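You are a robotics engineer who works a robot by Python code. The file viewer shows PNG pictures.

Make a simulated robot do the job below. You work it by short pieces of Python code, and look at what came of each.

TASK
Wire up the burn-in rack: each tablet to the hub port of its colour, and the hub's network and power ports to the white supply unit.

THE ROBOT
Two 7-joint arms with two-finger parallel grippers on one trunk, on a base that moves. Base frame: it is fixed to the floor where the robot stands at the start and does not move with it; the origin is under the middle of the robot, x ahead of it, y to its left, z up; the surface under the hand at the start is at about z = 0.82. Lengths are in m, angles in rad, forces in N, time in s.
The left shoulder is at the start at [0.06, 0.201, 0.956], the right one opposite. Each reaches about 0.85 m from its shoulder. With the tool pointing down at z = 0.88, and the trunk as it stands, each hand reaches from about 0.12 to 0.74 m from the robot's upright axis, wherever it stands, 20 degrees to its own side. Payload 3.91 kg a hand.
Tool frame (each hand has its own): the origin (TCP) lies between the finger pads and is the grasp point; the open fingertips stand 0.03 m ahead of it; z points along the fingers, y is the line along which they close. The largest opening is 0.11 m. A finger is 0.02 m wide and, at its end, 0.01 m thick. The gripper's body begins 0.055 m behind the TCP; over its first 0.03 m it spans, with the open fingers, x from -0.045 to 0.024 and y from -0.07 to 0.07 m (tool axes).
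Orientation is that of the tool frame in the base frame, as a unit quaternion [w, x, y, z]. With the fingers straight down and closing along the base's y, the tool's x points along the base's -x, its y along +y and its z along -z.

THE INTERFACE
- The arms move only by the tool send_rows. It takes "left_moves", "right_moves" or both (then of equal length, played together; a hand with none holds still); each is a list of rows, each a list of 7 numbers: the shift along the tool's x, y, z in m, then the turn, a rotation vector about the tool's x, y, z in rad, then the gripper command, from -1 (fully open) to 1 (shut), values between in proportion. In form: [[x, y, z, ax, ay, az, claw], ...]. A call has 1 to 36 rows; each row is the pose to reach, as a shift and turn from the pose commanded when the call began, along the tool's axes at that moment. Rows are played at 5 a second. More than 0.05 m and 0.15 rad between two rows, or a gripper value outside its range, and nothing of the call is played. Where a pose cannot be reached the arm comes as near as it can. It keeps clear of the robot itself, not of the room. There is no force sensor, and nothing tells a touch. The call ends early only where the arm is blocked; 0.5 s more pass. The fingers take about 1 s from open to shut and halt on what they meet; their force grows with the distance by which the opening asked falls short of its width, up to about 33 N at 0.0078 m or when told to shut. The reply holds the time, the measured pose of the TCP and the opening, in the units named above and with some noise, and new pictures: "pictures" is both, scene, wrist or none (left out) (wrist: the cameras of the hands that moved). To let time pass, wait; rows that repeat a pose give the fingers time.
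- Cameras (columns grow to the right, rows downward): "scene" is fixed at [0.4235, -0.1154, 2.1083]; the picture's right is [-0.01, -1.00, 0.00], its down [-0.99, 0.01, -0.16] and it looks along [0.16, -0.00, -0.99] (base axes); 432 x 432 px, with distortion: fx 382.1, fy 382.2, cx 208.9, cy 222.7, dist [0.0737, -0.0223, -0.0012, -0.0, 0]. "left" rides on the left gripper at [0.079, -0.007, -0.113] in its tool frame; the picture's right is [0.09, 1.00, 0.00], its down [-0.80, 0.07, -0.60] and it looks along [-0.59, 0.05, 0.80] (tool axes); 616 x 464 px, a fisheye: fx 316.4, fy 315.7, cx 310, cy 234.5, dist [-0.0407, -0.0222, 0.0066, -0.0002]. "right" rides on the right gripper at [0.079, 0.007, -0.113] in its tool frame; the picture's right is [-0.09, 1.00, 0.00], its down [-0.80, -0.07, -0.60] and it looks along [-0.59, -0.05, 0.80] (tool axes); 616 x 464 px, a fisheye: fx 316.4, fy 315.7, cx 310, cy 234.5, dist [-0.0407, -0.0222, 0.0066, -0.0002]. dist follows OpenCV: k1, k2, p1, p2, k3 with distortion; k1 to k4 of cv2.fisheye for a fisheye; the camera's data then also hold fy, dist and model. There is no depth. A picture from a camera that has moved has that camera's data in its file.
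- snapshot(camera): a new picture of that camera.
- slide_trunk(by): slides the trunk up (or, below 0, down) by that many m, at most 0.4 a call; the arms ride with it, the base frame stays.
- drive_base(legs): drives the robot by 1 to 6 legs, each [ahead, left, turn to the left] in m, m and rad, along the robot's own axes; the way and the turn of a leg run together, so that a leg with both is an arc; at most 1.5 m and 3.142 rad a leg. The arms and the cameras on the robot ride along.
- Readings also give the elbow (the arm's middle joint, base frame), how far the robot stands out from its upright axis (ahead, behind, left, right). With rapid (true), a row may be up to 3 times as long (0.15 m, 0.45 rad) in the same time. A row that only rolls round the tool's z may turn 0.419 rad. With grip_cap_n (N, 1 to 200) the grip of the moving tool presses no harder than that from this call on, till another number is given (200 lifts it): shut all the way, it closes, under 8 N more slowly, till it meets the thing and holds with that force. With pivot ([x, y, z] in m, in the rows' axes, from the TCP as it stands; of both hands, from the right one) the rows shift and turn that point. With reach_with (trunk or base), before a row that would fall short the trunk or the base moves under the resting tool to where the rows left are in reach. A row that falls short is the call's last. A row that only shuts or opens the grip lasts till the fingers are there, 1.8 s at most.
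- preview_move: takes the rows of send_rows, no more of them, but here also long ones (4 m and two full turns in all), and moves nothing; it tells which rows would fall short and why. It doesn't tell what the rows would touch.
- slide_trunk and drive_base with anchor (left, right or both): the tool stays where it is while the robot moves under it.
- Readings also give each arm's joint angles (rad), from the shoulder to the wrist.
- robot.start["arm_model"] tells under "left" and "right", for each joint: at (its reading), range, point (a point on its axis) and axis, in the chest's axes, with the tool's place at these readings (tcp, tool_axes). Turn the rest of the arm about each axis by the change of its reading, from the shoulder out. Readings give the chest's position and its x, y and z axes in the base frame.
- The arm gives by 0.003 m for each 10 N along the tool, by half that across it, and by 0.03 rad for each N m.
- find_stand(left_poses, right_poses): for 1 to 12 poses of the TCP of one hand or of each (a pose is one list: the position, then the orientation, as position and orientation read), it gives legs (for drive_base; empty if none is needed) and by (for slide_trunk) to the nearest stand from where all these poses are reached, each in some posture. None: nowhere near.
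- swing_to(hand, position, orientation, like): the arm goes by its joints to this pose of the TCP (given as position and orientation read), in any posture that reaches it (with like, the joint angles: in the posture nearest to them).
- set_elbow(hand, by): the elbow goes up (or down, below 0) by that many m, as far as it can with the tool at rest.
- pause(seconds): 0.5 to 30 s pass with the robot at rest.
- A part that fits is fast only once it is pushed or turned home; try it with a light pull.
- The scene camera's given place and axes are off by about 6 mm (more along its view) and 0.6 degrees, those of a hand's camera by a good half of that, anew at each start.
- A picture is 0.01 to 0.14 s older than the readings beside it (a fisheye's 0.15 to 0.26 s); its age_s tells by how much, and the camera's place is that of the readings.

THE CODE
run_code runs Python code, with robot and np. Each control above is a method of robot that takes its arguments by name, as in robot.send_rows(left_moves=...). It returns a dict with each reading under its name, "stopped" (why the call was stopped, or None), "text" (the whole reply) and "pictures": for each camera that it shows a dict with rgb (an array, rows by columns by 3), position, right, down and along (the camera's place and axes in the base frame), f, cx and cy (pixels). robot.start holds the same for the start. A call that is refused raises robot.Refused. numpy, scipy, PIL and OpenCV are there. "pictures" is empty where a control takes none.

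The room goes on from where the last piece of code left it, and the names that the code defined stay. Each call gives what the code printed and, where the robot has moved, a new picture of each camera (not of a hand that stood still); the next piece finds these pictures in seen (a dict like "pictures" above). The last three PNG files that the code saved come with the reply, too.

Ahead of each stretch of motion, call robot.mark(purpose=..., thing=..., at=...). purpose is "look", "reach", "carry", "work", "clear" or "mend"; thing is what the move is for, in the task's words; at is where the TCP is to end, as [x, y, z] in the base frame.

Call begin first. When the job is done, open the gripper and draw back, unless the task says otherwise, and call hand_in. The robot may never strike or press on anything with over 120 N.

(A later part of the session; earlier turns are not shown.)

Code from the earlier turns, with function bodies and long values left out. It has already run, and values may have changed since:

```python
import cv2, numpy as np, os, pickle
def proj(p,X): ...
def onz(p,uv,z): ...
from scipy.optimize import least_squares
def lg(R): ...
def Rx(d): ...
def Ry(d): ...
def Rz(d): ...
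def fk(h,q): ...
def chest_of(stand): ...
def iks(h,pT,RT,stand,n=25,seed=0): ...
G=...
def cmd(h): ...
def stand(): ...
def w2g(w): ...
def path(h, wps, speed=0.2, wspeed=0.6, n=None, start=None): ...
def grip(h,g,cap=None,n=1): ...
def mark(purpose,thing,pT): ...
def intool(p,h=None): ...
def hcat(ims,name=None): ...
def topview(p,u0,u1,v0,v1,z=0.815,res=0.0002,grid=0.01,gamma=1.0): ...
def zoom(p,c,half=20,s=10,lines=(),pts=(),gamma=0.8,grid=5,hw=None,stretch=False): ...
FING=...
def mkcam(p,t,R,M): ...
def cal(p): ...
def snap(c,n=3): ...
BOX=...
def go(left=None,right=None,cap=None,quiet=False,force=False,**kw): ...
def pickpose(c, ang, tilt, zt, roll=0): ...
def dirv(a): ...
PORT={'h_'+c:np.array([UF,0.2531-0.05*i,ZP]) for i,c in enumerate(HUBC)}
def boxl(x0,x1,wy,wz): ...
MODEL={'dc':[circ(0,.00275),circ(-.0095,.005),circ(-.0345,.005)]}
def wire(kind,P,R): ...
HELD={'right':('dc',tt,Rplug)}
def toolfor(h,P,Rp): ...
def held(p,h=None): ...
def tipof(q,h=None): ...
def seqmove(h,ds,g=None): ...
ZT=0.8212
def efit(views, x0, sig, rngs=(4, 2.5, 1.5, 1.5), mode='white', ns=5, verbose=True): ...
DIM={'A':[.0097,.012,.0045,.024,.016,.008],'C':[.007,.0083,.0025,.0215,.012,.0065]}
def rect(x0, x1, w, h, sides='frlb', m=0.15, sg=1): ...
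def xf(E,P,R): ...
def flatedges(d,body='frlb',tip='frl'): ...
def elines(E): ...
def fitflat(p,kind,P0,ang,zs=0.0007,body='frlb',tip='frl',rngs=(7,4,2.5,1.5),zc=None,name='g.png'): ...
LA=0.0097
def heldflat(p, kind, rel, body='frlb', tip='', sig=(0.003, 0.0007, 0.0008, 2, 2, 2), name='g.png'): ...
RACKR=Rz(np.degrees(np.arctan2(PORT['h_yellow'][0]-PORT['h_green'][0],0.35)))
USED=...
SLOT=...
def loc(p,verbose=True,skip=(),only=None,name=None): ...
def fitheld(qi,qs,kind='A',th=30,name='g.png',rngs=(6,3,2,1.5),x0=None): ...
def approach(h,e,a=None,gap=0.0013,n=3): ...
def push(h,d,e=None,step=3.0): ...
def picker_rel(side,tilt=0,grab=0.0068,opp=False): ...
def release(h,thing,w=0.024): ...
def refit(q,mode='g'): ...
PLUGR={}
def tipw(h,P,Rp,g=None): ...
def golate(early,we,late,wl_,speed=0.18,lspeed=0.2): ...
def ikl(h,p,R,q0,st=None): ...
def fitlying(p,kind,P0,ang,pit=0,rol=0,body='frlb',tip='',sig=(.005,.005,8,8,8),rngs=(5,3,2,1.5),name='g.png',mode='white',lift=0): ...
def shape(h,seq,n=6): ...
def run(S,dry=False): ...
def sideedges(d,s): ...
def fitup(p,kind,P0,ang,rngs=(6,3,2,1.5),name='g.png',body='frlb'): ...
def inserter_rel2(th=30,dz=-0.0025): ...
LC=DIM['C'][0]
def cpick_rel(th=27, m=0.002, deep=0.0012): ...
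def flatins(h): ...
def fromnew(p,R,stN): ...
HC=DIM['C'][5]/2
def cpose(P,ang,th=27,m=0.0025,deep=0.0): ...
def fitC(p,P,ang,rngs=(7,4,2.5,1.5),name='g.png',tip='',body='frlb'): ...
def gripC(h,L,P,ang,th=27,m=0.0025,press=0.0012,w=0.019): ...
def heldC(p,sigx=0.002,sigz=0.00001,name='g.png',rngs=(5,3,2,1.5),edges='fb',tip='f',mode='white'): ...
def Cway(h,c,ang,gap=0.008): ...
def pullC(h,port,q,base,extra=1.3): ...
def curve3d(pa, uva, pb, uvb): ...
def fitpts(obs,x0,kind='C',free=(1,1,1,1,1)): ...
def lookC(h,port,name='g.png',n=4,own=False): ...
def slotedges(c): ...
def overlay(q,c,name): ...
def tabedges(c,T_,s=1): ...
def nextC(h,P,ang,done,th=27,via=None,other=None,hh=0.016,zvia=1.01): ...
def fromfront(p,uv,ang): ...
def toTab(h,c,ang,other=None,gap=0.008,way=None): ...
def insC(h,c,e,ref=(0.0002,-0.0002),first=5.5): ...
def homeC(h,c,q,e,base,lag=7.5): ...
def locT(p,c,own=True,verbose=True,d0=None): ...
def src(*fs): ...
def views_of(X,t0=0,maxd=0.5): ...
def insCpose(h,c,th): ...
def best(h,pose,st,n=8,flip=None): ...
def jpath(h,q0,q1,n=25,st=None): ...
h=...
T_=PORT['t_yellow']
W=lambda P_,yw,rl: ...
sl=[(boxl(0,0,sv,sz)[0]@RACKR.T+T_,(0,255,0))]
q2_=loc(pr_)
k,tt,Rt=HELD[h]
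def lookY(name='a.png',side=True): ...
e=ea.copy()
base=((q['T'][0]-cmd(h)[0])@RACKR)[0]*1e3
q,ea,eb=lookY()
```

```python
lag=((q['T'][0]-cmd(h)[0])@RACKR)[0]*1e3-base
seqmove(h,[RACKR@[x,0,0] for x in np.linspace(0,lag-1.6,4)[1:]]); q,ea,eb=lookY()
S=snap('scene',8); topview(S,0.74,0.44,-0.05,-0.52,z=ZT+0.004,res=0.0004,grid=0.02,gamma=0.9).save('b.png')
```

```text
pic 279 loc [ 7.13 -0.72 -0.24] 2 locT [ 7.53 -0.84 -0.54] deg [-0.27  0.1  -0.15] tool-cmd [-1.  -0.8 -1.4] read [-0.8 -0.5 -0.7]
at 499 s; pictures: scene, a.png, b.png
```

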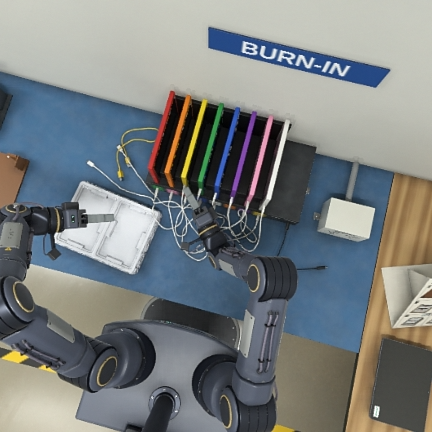

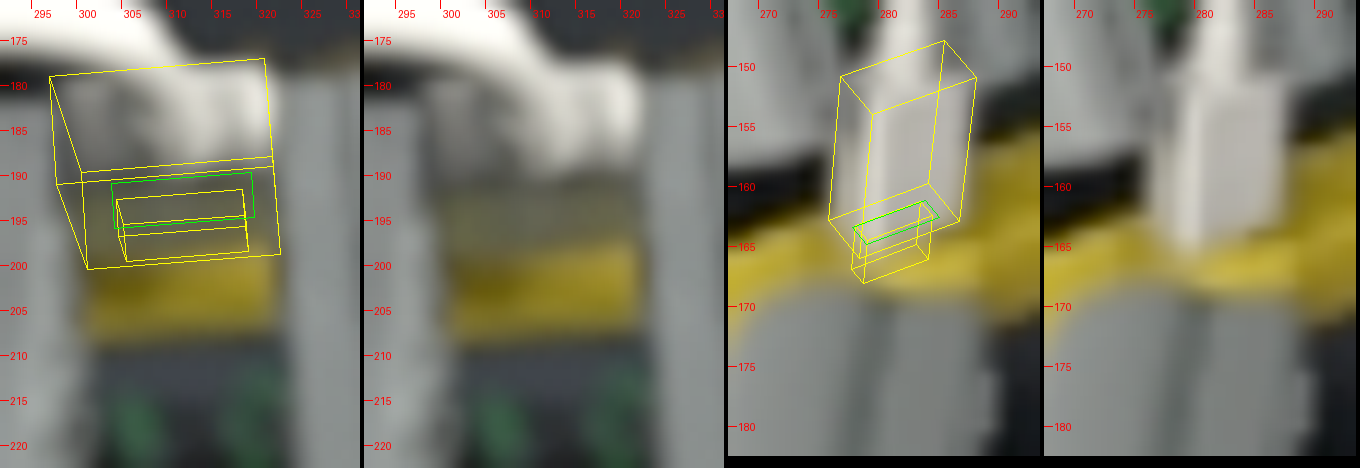

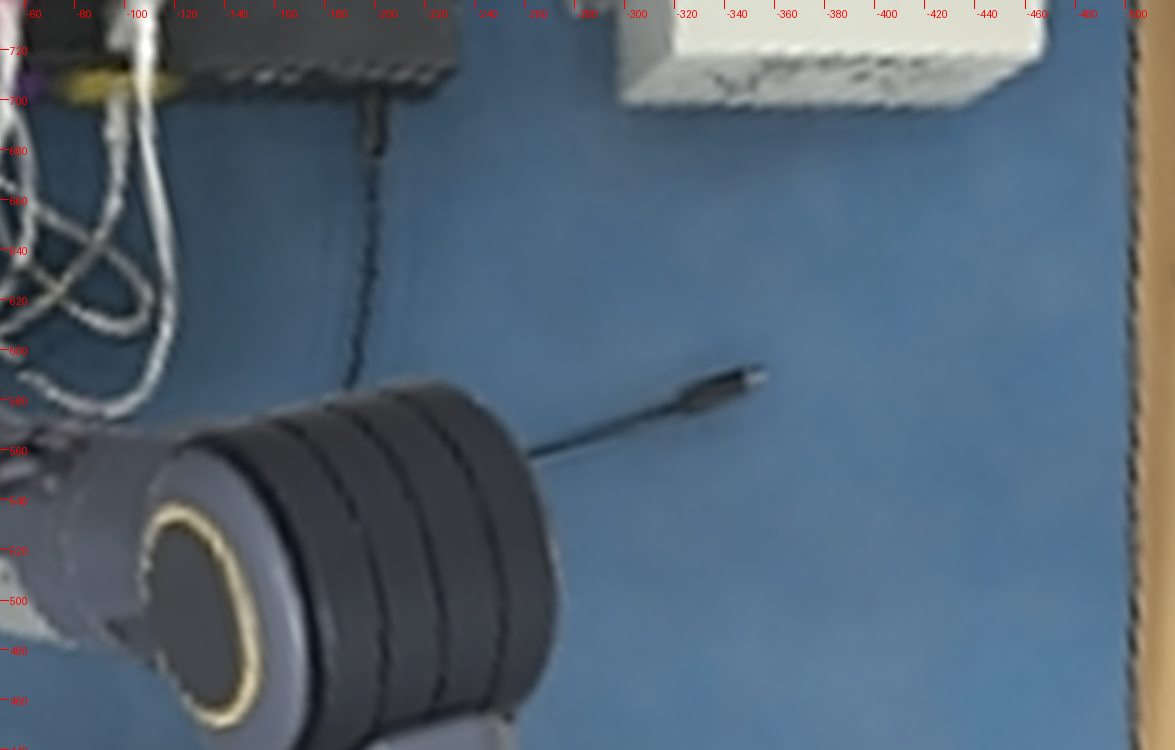

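```python
USED.add('t_yellow')
print(MODEL.keys(), MODEL['dc'] if not hasattr(MODEL['dc'],'shape') else MODEL['dc'].shape, DIM, SLOT, PLUGR)
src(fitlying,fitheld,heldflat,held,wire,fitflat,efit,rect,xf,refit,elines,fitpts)
```

```text
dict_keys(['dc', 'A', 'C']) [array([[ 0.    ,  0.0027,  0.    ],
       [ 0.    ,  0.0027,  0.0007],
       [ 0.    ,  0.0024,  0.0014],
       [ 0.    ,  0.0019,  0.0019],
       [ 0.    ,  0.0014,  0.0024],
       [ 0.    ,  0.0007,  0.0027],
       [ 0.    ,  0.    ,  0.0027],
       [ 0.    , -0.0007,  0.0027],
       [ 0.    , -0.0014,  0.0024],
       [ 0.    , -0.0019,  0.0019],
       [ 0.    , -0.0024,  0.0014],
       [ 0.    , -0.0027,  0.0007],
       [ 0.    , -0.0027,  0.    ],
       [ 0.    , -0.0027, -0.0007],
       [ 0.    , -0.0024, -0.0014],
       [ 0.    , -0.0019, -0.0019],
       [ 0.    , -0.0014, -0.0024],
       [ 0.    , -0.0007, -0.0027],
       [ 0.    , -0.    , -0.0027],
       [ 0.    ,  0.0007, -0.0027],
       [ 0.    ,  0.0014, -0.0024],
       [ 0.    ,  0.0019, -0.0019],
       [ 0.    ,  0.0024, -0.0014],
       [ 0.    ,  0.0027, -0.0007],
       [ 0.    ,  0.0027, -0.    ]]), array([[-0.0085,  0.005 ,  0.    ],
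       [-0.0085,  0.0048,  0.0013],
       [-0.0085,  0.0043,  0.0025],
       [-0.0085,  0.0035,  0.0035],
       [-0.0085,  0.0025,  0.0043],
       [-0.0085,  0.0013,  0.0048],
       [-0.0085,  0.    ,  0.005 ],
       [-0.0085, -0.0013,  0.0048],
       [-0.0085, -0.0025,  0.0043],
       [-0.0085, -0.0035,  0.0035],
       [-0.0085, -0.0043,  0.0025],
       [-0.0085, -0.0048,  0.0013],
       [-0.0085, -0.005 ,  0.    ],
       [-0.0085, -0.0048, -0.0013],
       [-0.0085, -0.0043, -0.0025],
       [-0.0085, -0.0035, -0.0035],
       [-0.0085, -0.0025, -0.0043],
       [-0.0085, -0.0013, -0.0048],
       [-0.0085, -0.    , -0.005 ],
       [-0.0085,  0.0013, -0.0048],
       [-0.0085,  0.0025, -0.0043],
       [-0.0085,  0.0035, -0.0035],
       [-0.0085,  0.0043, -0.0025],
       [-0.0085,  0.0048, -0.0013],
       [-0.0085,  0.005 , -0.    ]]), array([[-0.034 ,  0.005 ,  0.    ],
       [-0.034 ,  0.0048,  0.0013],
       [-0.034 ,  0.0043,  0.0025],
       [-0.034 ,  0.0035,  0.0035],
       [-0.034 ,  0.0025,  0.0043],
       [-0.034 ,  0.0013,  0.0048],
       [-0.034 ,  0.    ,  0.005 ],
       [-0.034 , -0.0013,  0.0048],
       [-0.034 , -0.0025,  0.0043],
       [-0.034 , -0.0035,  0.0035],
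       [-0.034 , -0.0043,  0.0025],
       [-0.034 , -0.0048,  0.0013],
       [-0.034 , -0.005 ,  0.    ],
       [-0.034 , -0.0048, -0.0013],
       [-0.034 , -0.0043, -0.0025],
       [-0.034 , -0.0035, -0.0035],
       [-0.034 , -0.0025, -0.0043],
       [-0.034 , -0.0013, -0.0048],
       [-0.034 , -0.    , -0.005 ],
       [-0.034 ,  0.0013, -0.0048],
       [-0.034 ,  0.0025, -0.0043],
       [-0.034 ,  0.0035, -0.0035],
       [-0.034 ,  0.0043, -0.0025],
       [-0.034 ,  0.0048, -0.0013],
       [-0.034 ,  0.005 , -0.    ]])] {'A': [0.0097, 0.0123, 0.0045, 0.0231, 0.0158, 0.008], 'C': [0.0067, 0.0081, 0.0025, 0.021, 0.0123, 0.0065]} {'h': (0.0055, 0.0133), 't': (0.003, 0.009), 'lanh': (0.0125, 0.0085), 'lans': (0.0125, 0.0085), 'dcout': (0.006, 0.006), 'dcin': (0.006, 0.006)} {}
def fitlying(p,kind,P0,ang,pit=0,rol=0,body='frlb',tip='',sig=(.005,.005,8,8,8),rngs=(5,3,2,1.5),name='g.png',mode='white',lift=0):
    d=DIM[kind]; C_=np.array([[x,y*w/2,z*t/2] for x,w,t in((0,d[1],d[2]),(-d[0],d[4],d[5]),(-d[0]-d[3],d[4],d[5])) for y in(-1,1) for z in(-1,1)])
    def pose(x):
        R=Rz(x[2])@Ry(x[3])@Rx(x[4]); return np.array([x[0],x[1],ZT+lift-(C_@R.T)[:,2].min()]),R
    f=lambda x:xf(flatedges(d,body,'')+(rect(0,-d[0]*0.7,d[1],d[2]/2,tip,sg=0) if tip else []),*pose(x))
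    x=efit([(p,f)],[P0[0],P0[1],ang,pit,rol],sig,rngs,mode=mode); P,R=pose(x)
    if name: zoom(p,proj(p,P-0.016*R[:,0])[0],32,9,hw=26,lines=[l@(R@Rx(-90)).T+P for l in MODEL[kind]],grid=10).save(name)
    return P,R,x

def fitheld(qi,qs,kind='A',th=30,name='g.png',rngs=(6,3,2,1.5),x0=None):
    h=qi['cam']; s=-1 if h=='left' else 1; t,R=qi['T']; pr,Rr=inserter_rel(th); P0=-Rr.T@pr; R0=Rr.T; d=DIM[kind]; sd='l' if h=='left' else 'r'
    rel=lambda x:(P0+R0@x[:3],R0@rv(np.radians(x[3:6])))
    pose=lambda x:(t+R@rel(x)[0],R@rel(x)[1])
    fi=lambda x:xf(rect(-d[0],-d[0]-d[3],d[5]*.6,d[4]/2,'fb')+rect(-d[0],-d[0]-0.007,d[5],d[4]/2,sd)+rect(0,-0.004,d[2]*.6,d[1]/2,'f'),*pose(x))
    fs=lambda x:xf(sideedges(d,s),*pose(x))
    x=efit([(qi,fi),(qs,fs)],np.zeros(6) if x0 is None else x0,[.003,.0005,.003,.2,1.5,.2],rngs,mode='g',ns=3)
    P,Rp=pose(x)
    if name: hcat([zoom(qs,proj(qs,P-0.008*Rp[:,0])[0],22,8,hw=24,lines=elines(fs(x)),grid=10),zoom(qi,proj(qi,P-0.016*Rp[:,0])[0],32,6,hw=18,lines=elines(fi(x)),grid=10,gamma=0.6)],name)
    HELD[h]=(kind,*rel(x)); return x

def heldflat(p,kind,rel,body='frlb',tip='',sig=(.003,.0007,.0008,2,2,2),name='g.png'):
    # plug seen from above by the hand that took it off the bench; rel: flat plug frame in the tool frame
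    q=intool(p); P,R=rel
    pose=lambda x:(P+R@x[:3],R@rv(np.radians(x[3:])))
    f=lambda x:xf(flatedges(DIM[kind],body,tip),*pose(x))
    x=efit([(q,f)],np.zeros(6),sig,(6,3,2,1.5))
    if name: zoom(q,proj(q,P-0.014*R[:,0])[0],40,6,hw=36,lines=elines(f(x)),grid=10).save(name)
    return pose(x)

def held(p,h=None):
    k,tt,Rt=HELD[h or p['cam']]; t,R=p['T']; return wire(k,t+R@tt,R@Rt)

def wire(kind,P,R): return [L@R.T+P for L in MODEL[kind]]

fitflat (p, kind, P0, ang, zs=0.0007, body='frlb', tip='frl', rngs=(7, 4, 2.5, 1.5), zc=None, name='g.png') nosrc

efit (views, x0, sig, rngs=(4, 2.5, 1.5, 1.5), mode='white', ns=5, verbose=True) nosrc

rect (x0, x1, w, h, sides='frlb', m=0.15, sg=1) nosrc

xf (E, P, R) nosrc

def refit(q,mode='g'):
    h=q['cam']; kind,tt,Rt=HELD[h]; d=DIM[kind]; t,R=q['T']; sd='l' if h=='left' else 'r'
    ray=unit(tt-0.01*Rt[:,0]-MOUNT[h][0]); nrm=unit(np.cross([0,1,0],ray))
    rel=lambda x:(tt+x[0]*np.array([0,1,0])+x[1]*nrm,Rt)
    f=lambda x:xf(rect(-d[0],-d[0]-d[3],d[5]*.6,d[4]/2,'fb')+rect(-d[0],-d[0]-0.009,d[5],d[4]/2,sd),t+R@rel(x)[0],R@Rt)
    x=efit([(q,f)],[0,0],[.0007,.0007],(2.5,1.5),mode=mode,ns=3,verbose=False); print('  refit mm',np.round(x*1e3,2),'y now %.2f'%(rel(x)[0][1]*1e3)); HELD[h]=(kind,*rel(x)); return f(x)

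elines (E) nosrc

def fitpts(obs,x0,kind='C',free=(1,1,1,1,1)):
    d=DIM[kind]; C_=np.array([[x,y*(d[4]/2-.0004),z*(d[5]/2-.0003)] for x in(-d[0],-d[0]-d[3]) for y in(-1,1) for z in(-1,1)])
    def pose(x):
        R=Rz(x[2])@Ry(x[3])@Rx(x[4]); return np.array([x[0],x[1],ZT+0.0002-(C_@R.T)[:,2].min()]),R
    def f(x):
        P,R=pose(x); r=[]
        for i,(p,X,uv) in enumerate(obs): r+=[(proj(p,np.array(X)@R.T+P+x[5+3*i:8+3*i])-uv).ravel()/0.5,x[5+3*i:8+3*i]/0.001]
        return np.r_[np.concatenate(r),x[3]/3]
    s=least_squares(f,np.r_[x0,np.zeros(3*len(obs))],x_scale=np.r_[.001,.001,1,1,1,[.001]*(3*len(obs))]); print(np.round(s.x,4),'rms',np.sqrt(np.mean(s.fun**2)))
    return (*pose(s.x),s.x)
at 499 s; pictures: none, as the robot has not moved
```

```python
Pd=np.array([0.591,-0.354,ZT+0.005]); ad=-68
p269=loc(G.pics[269],verbose=False)
zoom(p269,(320,35),40,6,hw=50,lines=wire('dc',Pd,Rz(ad)),grid=10,gamma=0.7).save('a.png')
def dcpose(P,ang,th=20,m=0.003,zt=ZT-0.0005): 
    c=np.array(P[:2])-(0.0085+m+0.01*np.cos(np.radians(th)))*dirv(ang)[:2]
    return pickpose(c,ang,th,zt)
pg,Rg=dcpose(Pd,ad); print(pg)
sol=iks('right',pg+[0,0,0.1],Rg,stand(),n=20)
for x in sol[:8]: print(round(x[0],2),np.round(x[1],2),np.round(x[2],2))
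print(G.r['right_joint angles'])
```

```text
[ 0.5793 -0.3251  0.8523]
0.8 [-0.37  0.68 -0.78  1.85 -0.34  0.48  1.23] [ 0.37 -0.18  1.39]
0.8 [ 0.5   0.57  0.38  1.86 -1.22  0.89  1.85] [ 0.34 -0.34  1.35]
0.8 [-0.45  0.75 -0.92  1.86 -0.1   0.46  1.03] [ 0.38 -0.15  1.38]
0.8 [-0.35  0.67 -0.76  1.86 -0.37  0.48  1.25] [ 0.37 -0.18  1.39]
0.8 [-0.22  0.61 -0.57  1.86 -0.62  0.54  1.45] [ 0.37 -0.22  1.39]
0.8 [ 0.85  0.72  0.87  1.86 -1.45  1.16  1.92] [ 0.32 -0.41  1.3 ]
0.8 [-0.57  0.9  -1.15  1.86  0.39  0.49  0.61] [ 0.4  -0.1   1.36]
0.8 [ 0.8   0.68  0.79  1.86 -1.41  1.1   1.91] [ 0.33 -0.4   1.31]
[-0.26, 1.211, -0.014, 1.789, -0.503, -1.211, 1.393]
at 499 s; pictures: a.png
```

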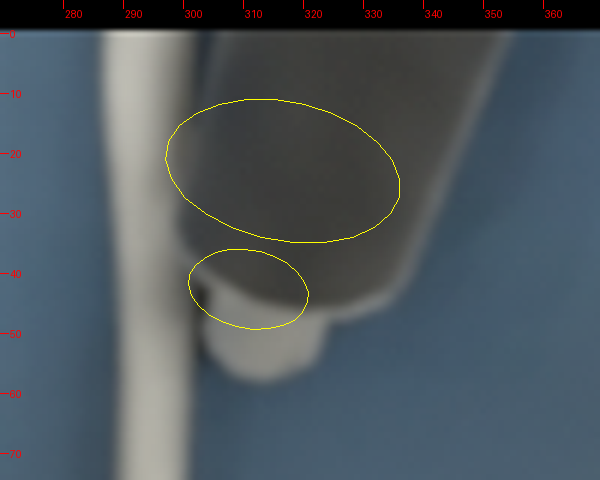

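```python
Pd=np.array([0.592,-0.357,ZT+0.005]); pg,Rg=dcpose(Pd,ad)
def jcurve(h,qa,qb,bump=None,n=8):
    c_,C_=chest_of(stand()); out=[]
    for s in np.linspace(0,1,n+1)[1:]:
        qs_=qa+(qb-qa)*s+(0 if bump is None else 4*s*(1-s)*np.array(bump)); p_,R_,P_,A_=fk(h,qs_); out.append((C_@p_+c_,C_@R_))
    return out
p0,R0=cmd(h); qq=np.array(G.r['right_joint angles'])
w1=(p0-0.035*R0[:,2]+[-0.008,0,0.003],R0); w2=(p0-0.06*R0[:,2]+[-0.02,0,0.06],R0)
qa=ikl(h,*w2,ikl(h,*w1,qq)[0])[0]; qb=ikl(h,pg+[0,0,0.11],Rg,np.array([0.0,0.55,-0.25,1.86,-0.85,0.65,1.6]))[0]; print(np.round(qa,2),np.round(qb,2))
cur=jcurve(h,qa,qb,[0,-0.25,0,0,0,0,0])
for s in cur: print(np.round(s[0]+0.03*s[1][:,2],3),np.round(s[1][:,2],2))
wr=[w1,w2]+cur+[(pg+[0,0,0.022],Rg,w2g(0.026))]
Sx={h:path(h,wr,wspeed=0.68)}; print(len(Sx[h])); run(Sx,dry=True)
```

```text
[-0.26  0.97 -0.02  2.11 -0.51 -1.29  1.36] [ 0.    0.53 -0.27  1.85 -0.86  0.66  1.61]
[0.669 0.071 1.05 ] [ 0.74  0.66 -0.09]
[0.694 0.023 1.06 ] [ 0.77  0.59 -0.22]
[ 0.709 -0.032  1.057] [ 0.79  0.49 -0.37]
[ 0.712 -0.094  1.042] [ 0.78  0.35 -0.52]
[ 0.702 -0.159  1.019] [ 0.71  0.19 -0.68]
[ 0.676 -0.223  0.99 ] [ 0.58  0.02 -0.82]
[ 0.636 -0.284  0.96 ] [ 0.38 -0.16 -0.91]
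[ 0.584 -0.338  0.934] [ 0.13 -0.32 -0.94]
20
20 rows: every row is in reach  right {'finger-tablets': (np.float64(-8.4), 8)}
at 499 s; pictures: scene
```

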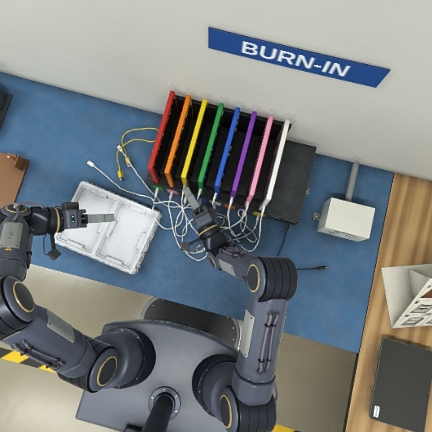

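```python
cur=jcurve(h,qa,qb,[0,-0.42,0,0.33,0,0,0])
for s in cur: print(np.round(s[0]+0.03*s[1][:,2],3),np.round(s[1][:,2],2))
wr=[w1,w2]+cur+[(pg+[0,0,0.022],Rg,w2g(0.026))]
Sx={h:path(h,wr,wspeed=0.68)}; print(len(Sx[h])); run(Sx,dry=True)
```

```text
[0.625 0.063 1.046] [ 0.72  0.67 -0.15]
[0.613 0.015 1.045] [ 0.72  0.62 -0.31]
[ 0.602 -0.034  1.032] [ 0.71  0.52 -0.47]
[ 0.594 -0.086  1.011] [ 0.67  0.39 -0.63]
[ 0.588 -0.144  0.989] [ 0.6   0.24 -0.77]
[ 0.585 -0.206  0.968] [ 0.48  0.06 -0.88]
[ 0.583 -0.272  0.949] [ 0.32 -0.13 -0.94]
[ 0.584 -0.338  0.934] [ 0.13 -0.32 -0.94]
20
20 rows: every row is in reach  right {'finger-tablets': (np.float64(12.2), 0)}
at 499 s; pictures: scene
```

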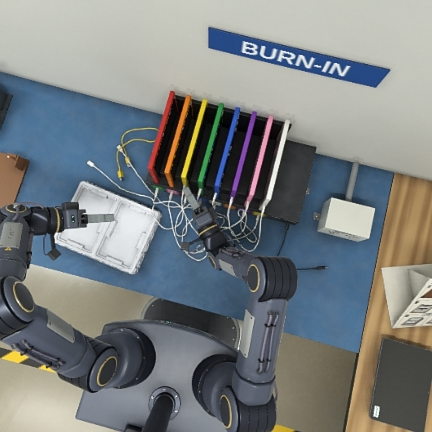

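```python
release(h,'USB-C plug in the yellow tablet',0.022)
mark('reach','free plug of the power cable',pg)
run({h:path(h,wr,wspeed=0.68)})
L=snap(h,5); ql=loc(L)
hcat([zoom(x,proj(x,Pd-0.017*dirv(ad))[0],40,7,hw=30,lines=wire('dc',Pd,Rz(ad)),grid=10,gamma=0.7) for x in (L,ql)],'a.png')
```

```text
right {'finger-tablets': (np.float64(12.2), 0)}
right t=504.2 p [ 0.5794 -0.3296  0.8746] err mm [-0.9 -1.5  0.3] deg [-0.21  0.16 -0.02] w 0.0254 elb [ 0.41 -0.24  1.34] q [-0.03  0.77 -0.42  1.84 -0.93  0.41  1.76]
loc 282 right tool-cmd [-1.93 -2.48  0.11] [-0.2   0.14 -0.02] {'lans': 0.0} edges 0 med 0.00
at 504 s; pictures: scene, right, a.png
```

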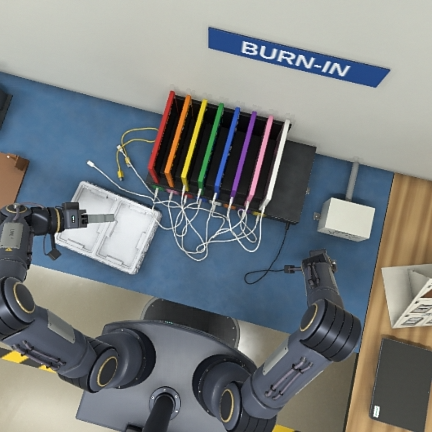

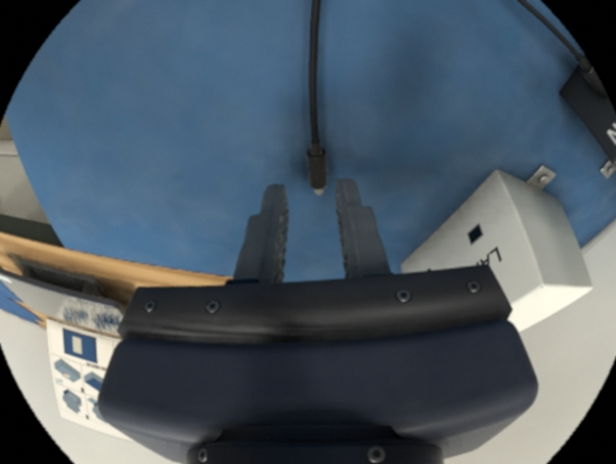

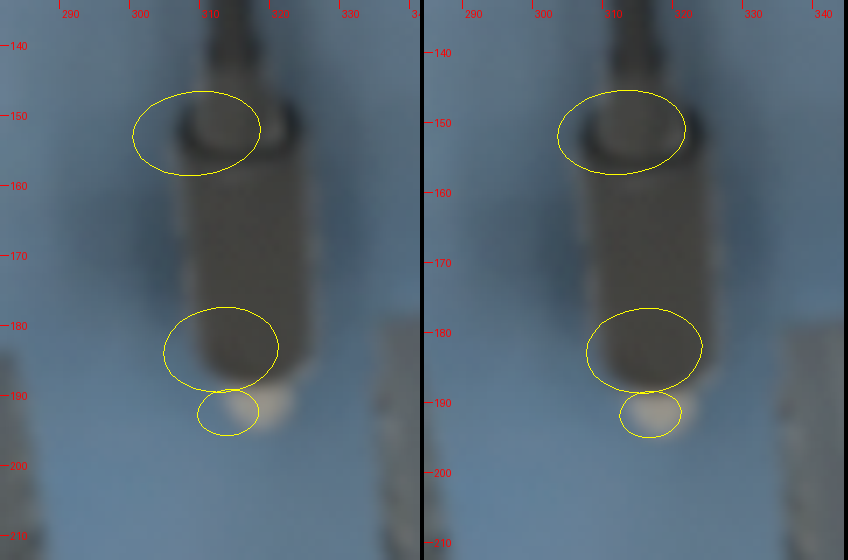

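```python
a_,b_=onz(L,[(315.6,151.5),(318.7,191.6)],ZT+0.005); print(a_,b_,np.linalg.norm(b_-a_)); ad=np.degrees(np.arctan2(*(b_-a_)[[1,0]])); Pd=b_.copy(); print(ad)
pg,Rg=dcpose(Pd,ad,zt=ZT); err=L['T'][0]-L['cmd'][0]; pc=pg-err*[1,1,1]-[0,0,0.001]
go(right=[(pc+[0,0,0.008],Rg,w2g(0.02)),(pc,Rg)],speed=0.06,quiet=True)
grip(h,1.0)
HELD[h]=('dc',Rg.T@(Pd-pg),Rg.T@Rz(ad))
p=snap(h,5); print(p['w'],p['T'][0]-pg); qi=intool(p)
zoom(qi,proj(qi,HELD[h][1]-0.017*HELD[h][2][:,0])[0],36,9,hw=26,lines=wire(*HELD[h]),grid=5,gamma=0.6).save('a.png')
```

```text
[ 0.5822 -0.3239  0.8262] [ 0.5945 -0.3555  0.8262] 0.033854112887346015
-68.649955982822
right t=505.9 p [ 0.5846 -0.3264  0.8513] err mm [ 0.8 -1.  -0.1] deg [-0.13  0.2   0.22] w 0.0095 elb [ 0.43 -0.23  1.33] q [-0.04  0.85 -0.44  1.82 -0.94  0.37  1.81]
0.0095 [ 0.0007  0.0002 -0.0011]
at 506 s; pictures: scene, right, a.png
```

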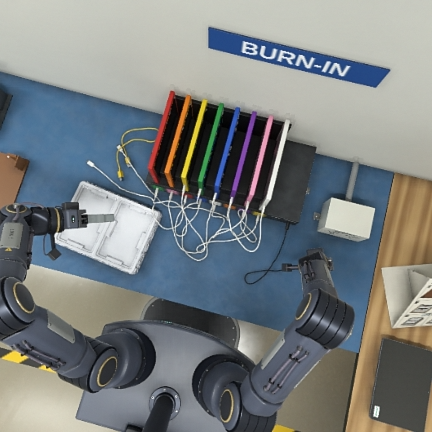

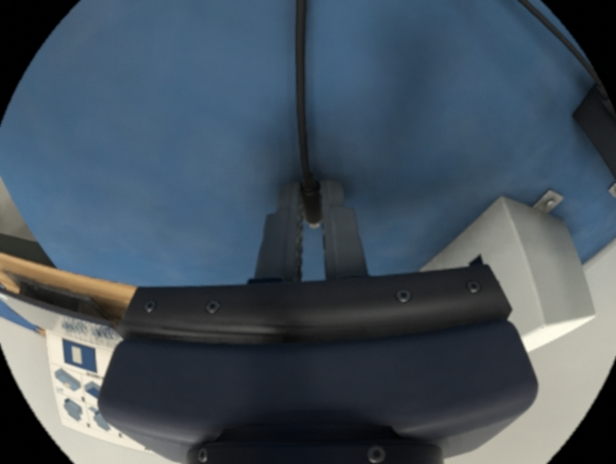

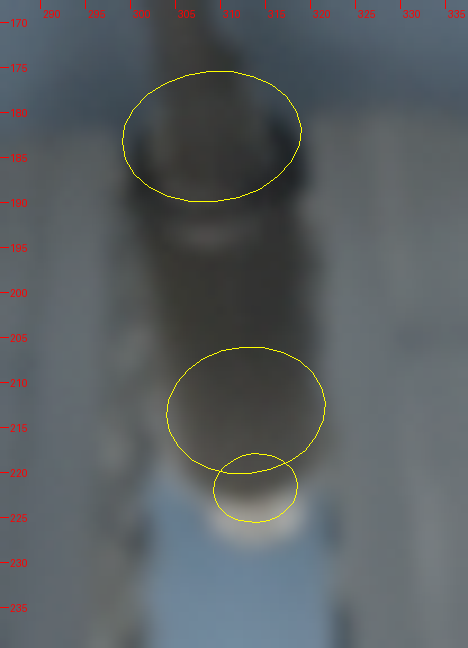

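```python
k,tt,Rt=HELD[h]; HELD[h]=(k,tt+Rt@[0.0007,0,0.0011],Rt)
T_=PORT['dcout']; p0,R0=cmd(h); t0=p0+R0@HELD[h][1]
way=[tipw(h,t0+[0.004,-0.004,0.03],Rz(ad*0.9)),tipw(h,[0.635,-0.39,0.872],Rz(ad*0.35)),tipw(h,T_+[-0.03,0,0.004],RACKR),tipw(h,T_-[0.008,0,0],RACKR)]
mark('carry','power plug to DC OUT of the white supply unit',toolfor(h,T_+[0.007,0,0],RACKR)[0])
run({h:shape(h,path(h,way,speed=0.15,wspeed=0.68),2)})
def lookD(port,name='a.png',hw=22,hh=28):
    p=snap(h,5); q=loc(p,verbose=False); P,Rp=tipof(q); e=(P-PORT[port])@RACKR; a=np.degrees(lg(RACKR.T@Rp))
    print('  pic',p['id'],'tip-port',np.round(e*1e3,2),'deg',np.round(a,2),'tool-cmd',np.round((q['T'][0]-p['cmd'][0])*1e3,1),'read',np.round((p['T'][0]-p['cmd'][0])*1e3,1),'pts',len(q['pts']))
    sv,sz=SLOT[port]; c=proj(q,P-0.004*Rp[:,0])[0]
    if name: hcat([zoom(q,c,hh,9,hw=hw,lines=held(q)+[(boxl(0,0,sv,sz)[0]@RACKR.T+PORT[port],(0,255,0))],grid=5,gamma=0.6),zoom(q,c,hh,9,hw=hw,grid=5,gamma=0.6)],name)
    return q,e,a
q,e,a=lookD('dcout')
```

```text
right {'finger-table': (np.float64(3.8), 0), 'finger-supply': (np.float64(18.8), 12)}
right t=509.1 p [ 0.6615 -0.402   0.8766] err mm [-1.  -2.1  0.9] deg [-0.15  0.1  -0.35] w 0.0095 elb [ 0.35 -0.41  1.27] q [ 0.79  0.82  0.41  1.48 -0.85  0.52  0.04]
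  pic 284 tip-port [-8.65 -1.92 -1.32] deg [-0.18  0.03 -0.26] tool-cmd [-0.6 -1.7 -1.3] read [-0.8 -1.4  0.4] pts 2
at 509 s; pictures: scene, right, a.png
```

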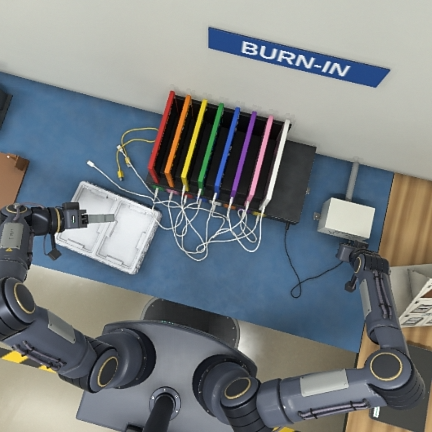

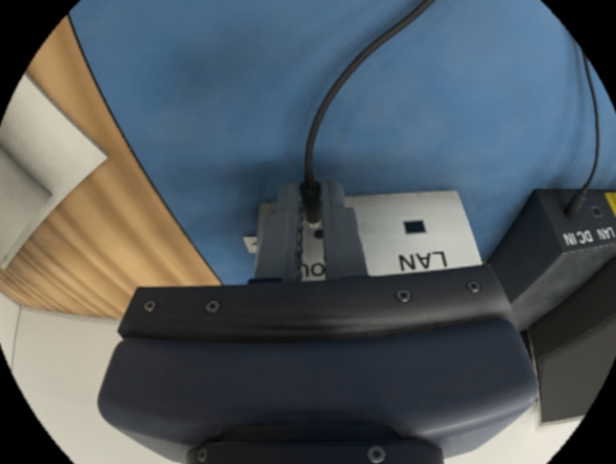

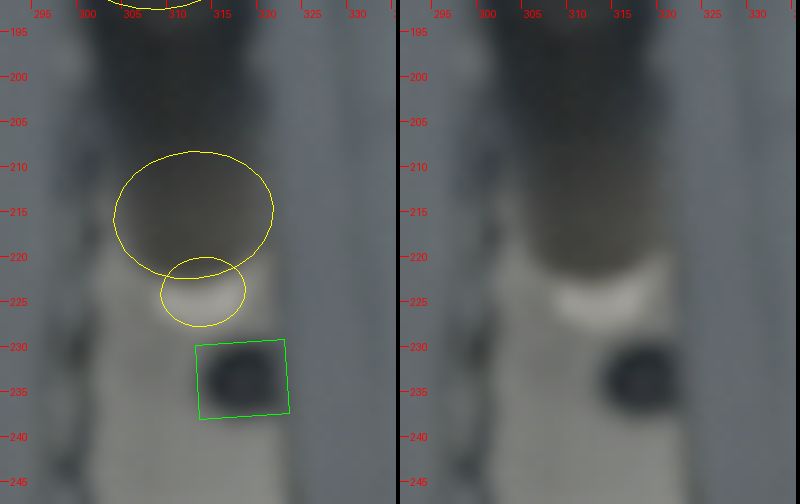

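```python
mark('work','power plug into DC OUT',toolfor(h,T_+[0.007,0,0],RACKR)[0])
approach(h,e,None,gap=0.0025); q,e,a=lookD('dcout')
if np.hypot(e[1],e[2])<0.0013:
    base=((q['T'][0]-cmd(h)[0])@RACKR)[0]*1e3
    push(h,-e[0]*1e3+6.5,e,step=2.5); q,e,a=lookD('dcout','b.png')
```

```text
pic 285 tip-port [-2.13  1.14  0.36] deg [-0.19 -0.01  0.15] tool-cmd [-0.3 -0.8 -1. ] read [-0.  -0.3  0.1] pts 2
  pic 286 tip-port [ 2.23  0.31 -0.59] deg [-0.12  0.5   0.2 ] tool-cmd [-4.3 -0.6 -1.3] read [-2.  -0.9 -0.1] pts 2
at 512 s; pictures: scene, right, a.png, b.png
```

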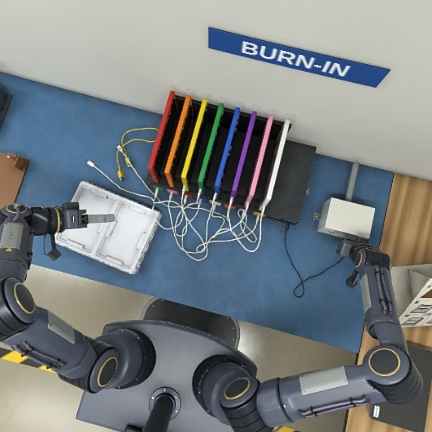

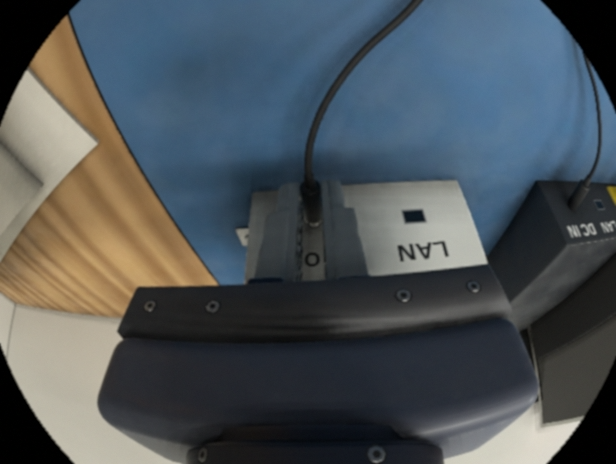

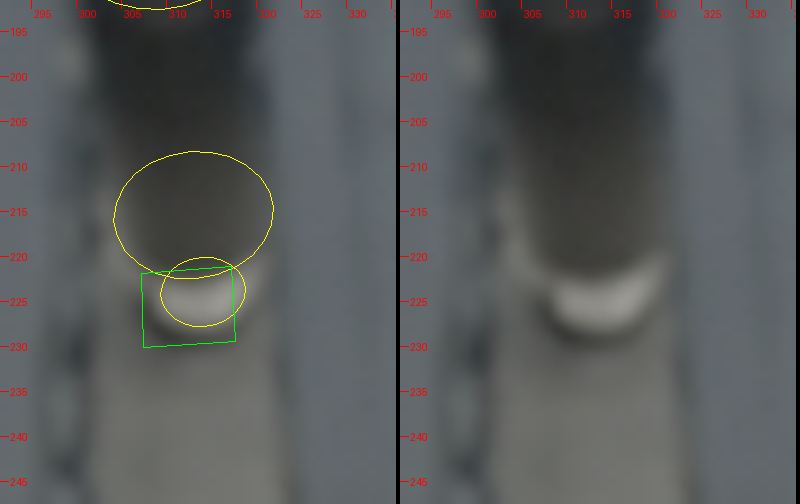

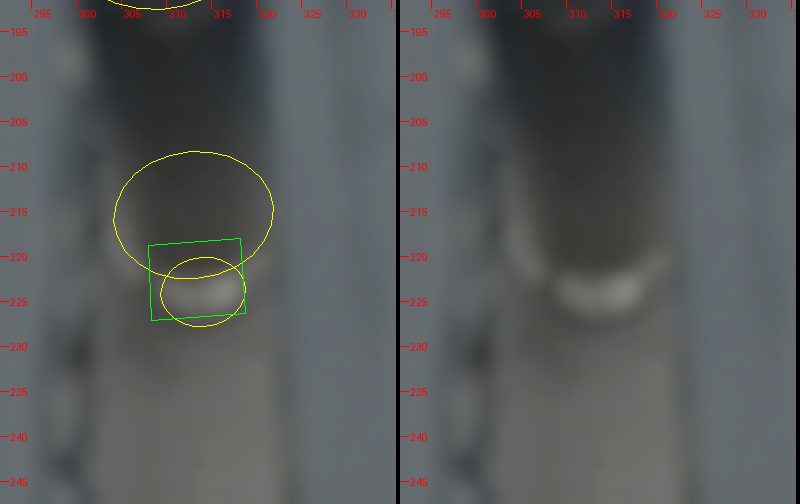

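```python
lagnow=base-((q['T'][0]-cmd(h)[0])@RACKR)[0]*1e3
push(h,7.5-e[0]*1e3+8.0-lagnow,step=2.5); q,e,a=lookD('dcout')
```

```text
pic 287 tip-port [ 8.65  0.37 -0.78] deg [-0.14  1.03  0.1 ] tool-cmd [-6.9 -0.4 -1.2] read [-7.  -0.9  0.1] pts 2
at 513 s; pictures: scene, right, a.png
```

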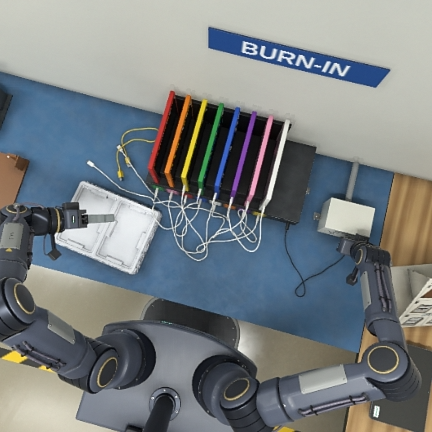

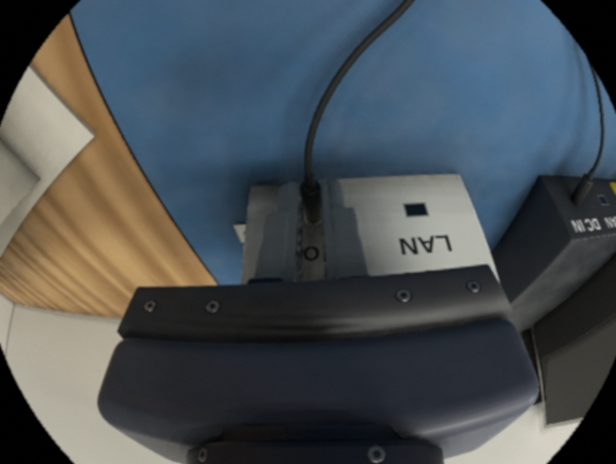

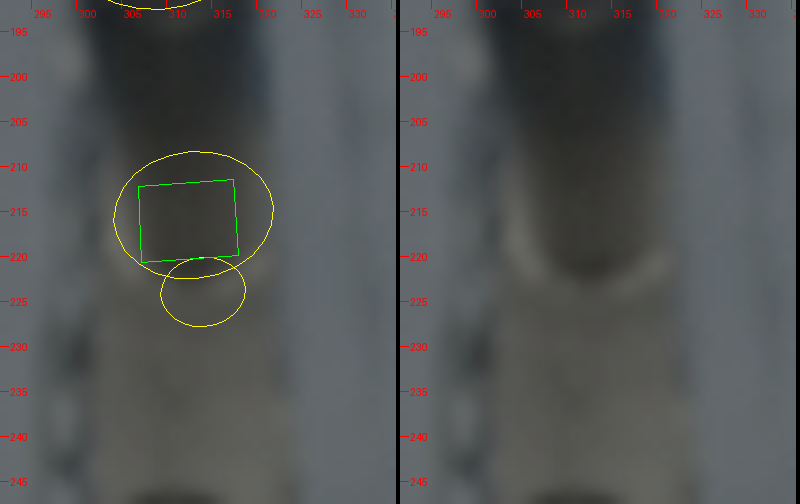

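```python
lag=((q['T'][0]-cmd(h)[0])@RACKR)[0]*1e3-base
seqmove(h,[RACKR@[x,0,0] for x in np.linspace(0,lag-1.7,4)[1:]]); q,e,a=lookD('dcout',None)
S=snap('scene',10); topview(S,0.93,0.66,0.54,0.26,z=ZT+0.005,res=0.0003,grid=0.02,gamma=0.9).save('a.png')
pl=loc(snap('left',8)); Y=np.array([0.745,0.39,0.826])
hcat([zoom(x,proj(x,Y)[0],30,10,hw=34,grid=10) for x in (pl,)]+[zoom(cal(G.pics[208]),(480,222),45,7,hw=40,grid=10)],'b.png')
```

```text
pic 288 tip-port [ 8.45  0.2  -0.25] deg [-0.22  0.02  0.05] tool-cmd [ 0.8 -0.5 -1.2] read [ 0.1 -0.3 -0.3] pts 2
loc 290 left tool-cmd [ 0.54 -1.48 -0.26] [-0.05  0.02  0.2 ] {'t_red': 0.0, 't_orange': 0.0} edges 28 med 0.22
at 514 s; pictures: scene, a.png, b.png
```

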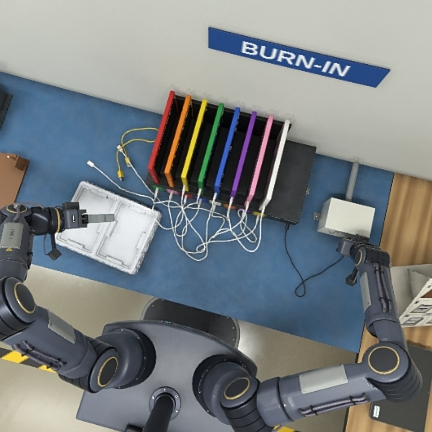

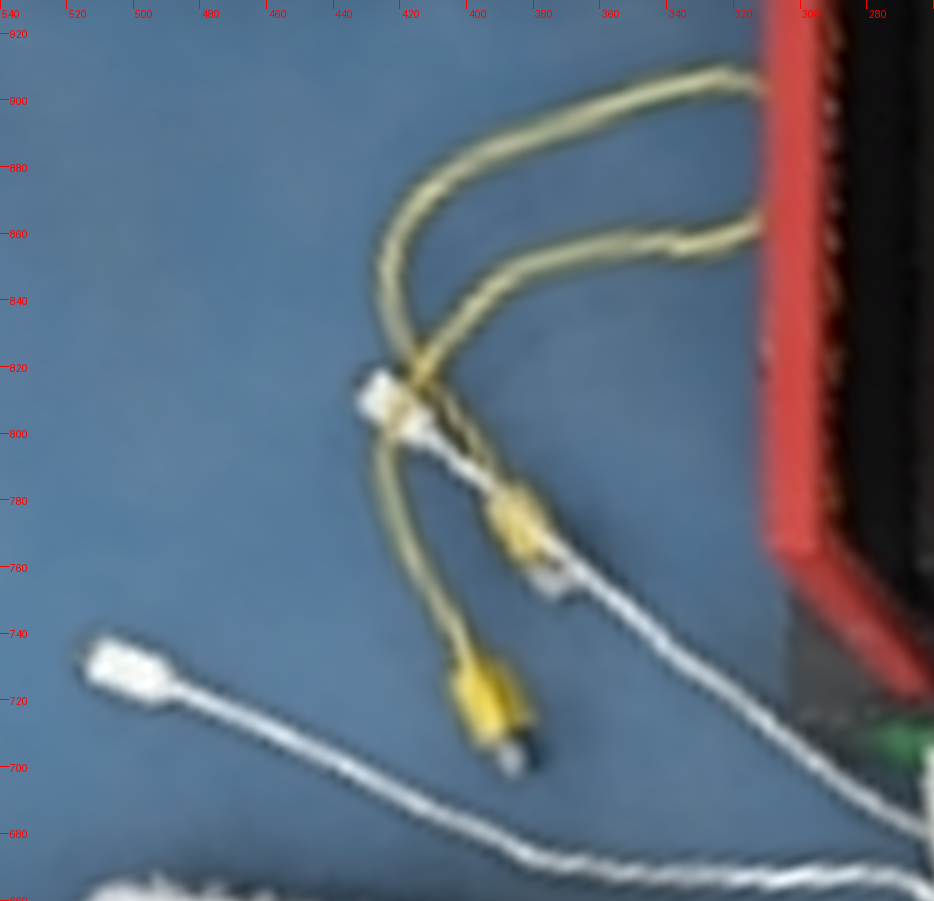

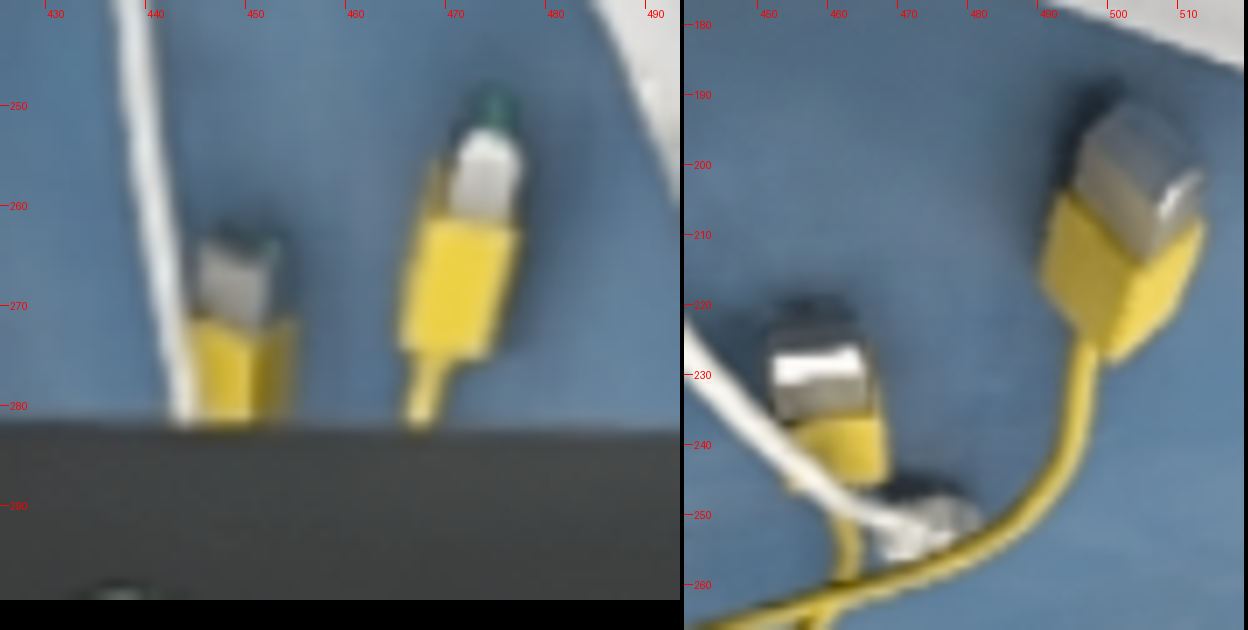

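```python
pa=loc(G.pics[208],verbose=True); pb=pl
def corners(d):
    lt,wt,ht,lb,wb,hb=d
    return {'A':[-lt,wb/2,hb/2],'B':[-lt,-wb/2,hb/2],'C':[-lt,-wb/2,-hb/2],'A2':[-lt-lb,wb/2,hb/2],'B2':[-lt-lb,-wb/2,hb/2],'C2':[-lt-lb,-wb/2,-hb/2],
            'a':[0,wt/2,ht/2],'b':[0,-wt/2,ht/2],'c':[0,-wt/2,-ht/2],'d':[0,wt/2,-ht/2]}
oa={'A':(493.2,203.6),'B':(506.4,214.4),'C':(514.1,208.2),'A2':(490.4,215.4),'B2':(500.6,228.8),'C2':(509.2,222.2),'a':(496.0,196.5),'b':(508.2,206.1),'c':(513.8,201.1),'d':(503.2,190.5)}
ob={'B':(468.3,261.6),'C':(477.7,262.5),'C2':(474.5,275.5),'B2':(465.5,274.5),'A':(469,255.0),'b':(470.8,254.0),'c':(477.5,254.5)}
def f(x):
    R=Rz(x[3])@Ry(x[4])@Rx(x[5]); d=[x[6],x[10],x[11],x[7],x[8],x[9]]; C=corners(np.array(d)*1e-3); r=[]
    for p_,o in ((pa,oa),(pb,ob)):
        for k,uv in o.items(): r+=list(proj(p_,R@np.array(C[k])+x[:3]*1e-3)[0]-uv)
    return np.r_[r,(x[10]-11.7)/0.5,(x[11]-8)/0.5]
for r0 in (-50,50):
    s=least_squares(f,[697,386,830,-160,0,r0,11,21,15,11,11.7,8]); print(np.round(s.x,1),np.sqrt(np.mean(s.fun**2)))
    if r0==-50 or s.cost<sb.cost: sb=s
x=sb.x; RY=Rz(x[3])@Ry(x[4])@Rx(x[5]); PY=x[:3]*1e-3; dN=np.array([x[6],x[10],x[11],x[7],x[8],x[9]])*1e-3
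print('lowest',min((RY@np.array([xx,y*dN[4]/2,z*dN[5]/2])+PY)[2] for xx in(-dN[0],-dN[0]-dN[3]) for y in(-1,1) for z in(-1,1)))
print(MODEL['C'][:2],len(MODEL['C']))
```

```text
loc 208 left tool-cmd [-1.31  0.53  1.26] [0.16 0.2  0.27] {} edges 50 med 0.13
[ 698.5  385.4  829.9 -152.     0.5  -57.3   10.4   22.1   13.7   10.    11.5    7.8] 0.6760146865032342
[ 698.5  385.4  829.9 -152.     0.5  -57.3   10.4   22.1   13.7   10.    11.5    7.8] 0.6760146865392563
lowest 0.821531923413891
[array([[ 0.    , -0.0013, -0.004 ],
       [ 0.    ,  0.0013, -0.004 ],
       [ 0.    ,  0.0013,  0.004 ],
       [ 0.    , -0.0013,  0.004 ],
       [ 0.    , -0.0013, -0.004 ]]), array([[-0.0067, -0.0013, -0.004 ],
       [-0.0067,  0.0013, -0.004 ],
       [-0.0067,  0.0013,  0.004 ],
       [-0.0067, -0.0013,  0.004 ],
       [-0.0067, -0.0013, -0.004 ]])] 12
at 514 s; pictures: none, as the robot has not moved
```

```python
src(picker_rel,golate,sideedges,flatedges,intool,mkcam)
print(LA,LC,HC)
for opp in (False,True):
    p_,R_=picker_rel('left',0,opp=opp); print(opp,np.round(p_+0.03*R_[:,2],4),np.round(R_,2).tolist())
print(FING, BOX)
```

```text
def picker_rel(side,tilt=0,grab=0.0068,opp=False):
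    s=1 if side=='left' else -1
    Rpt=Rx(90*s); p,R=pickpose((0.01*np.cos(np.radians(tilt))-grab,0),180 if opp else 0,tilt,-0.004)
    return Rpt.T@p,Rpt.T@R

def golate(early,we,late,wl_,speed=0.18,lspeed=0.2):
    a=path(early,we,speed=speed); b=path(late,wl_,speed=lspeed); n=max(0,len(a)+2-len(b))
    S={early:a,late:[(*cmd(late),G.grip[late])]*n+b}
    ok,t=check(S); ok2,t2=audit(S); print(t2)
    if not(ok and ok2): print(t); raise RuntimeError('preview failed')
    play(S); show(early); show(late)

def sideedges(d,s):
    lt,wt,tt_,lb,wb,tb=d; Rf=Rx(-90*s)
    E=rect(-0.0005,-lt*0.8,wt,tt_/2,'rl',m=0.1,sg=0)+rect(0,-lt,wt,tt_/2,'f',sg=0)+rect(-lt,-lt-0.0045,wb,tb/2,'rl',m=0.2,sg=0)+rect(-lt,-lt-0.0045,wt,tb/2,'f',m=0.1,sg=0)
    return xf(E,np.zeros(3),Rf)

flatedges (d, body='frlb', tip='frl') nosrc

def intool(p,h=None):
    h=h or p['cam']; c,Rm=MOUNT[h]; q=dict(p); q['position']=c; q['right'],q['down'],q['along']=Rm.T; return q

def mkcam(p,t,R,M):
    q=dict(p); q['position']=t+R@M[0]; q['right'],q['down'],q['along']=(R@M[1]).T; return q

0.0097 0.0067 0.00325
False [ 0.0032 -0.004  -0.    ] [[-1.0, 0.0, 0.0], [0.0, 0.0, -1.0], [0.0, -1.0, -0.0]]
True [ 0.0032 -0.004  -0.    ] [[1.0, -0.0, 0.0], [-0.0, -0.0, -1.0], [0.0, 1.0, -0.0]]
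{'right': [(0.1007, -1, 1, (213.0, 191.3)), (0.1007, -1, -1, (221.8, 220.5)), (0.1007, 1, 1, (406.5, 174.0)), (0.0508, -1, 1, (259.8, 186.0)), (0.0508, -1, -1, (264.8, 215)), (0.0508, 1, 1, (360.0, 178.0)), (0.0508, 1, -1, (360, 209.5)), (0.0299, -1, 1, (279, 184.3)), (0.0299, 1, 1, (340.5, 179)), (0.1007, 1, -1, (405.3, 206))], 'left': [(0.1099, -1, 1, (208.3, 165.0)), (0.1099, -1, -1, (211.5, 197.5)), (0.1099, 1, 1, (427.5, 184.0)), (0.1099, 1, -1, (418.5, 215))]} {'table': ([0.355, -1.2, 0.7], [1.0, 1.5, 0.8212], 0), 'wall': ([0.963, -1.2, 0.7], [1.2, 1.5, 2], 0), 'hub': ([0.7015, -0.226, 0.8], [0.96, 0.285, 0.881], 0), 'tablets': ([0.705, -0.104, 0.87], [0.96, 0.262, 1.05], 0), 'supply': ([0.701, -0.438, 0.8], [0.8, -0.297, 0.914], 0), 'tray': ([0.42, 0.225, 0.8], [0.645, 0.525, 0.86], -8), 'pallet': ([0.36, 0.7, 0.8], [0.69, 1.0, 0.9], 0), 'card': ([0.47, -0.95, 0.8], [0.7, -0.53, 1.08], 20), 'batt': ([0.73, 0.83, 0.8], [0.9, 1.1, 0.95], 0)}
at 514 s; pictures: none, as the robot has not moved
```

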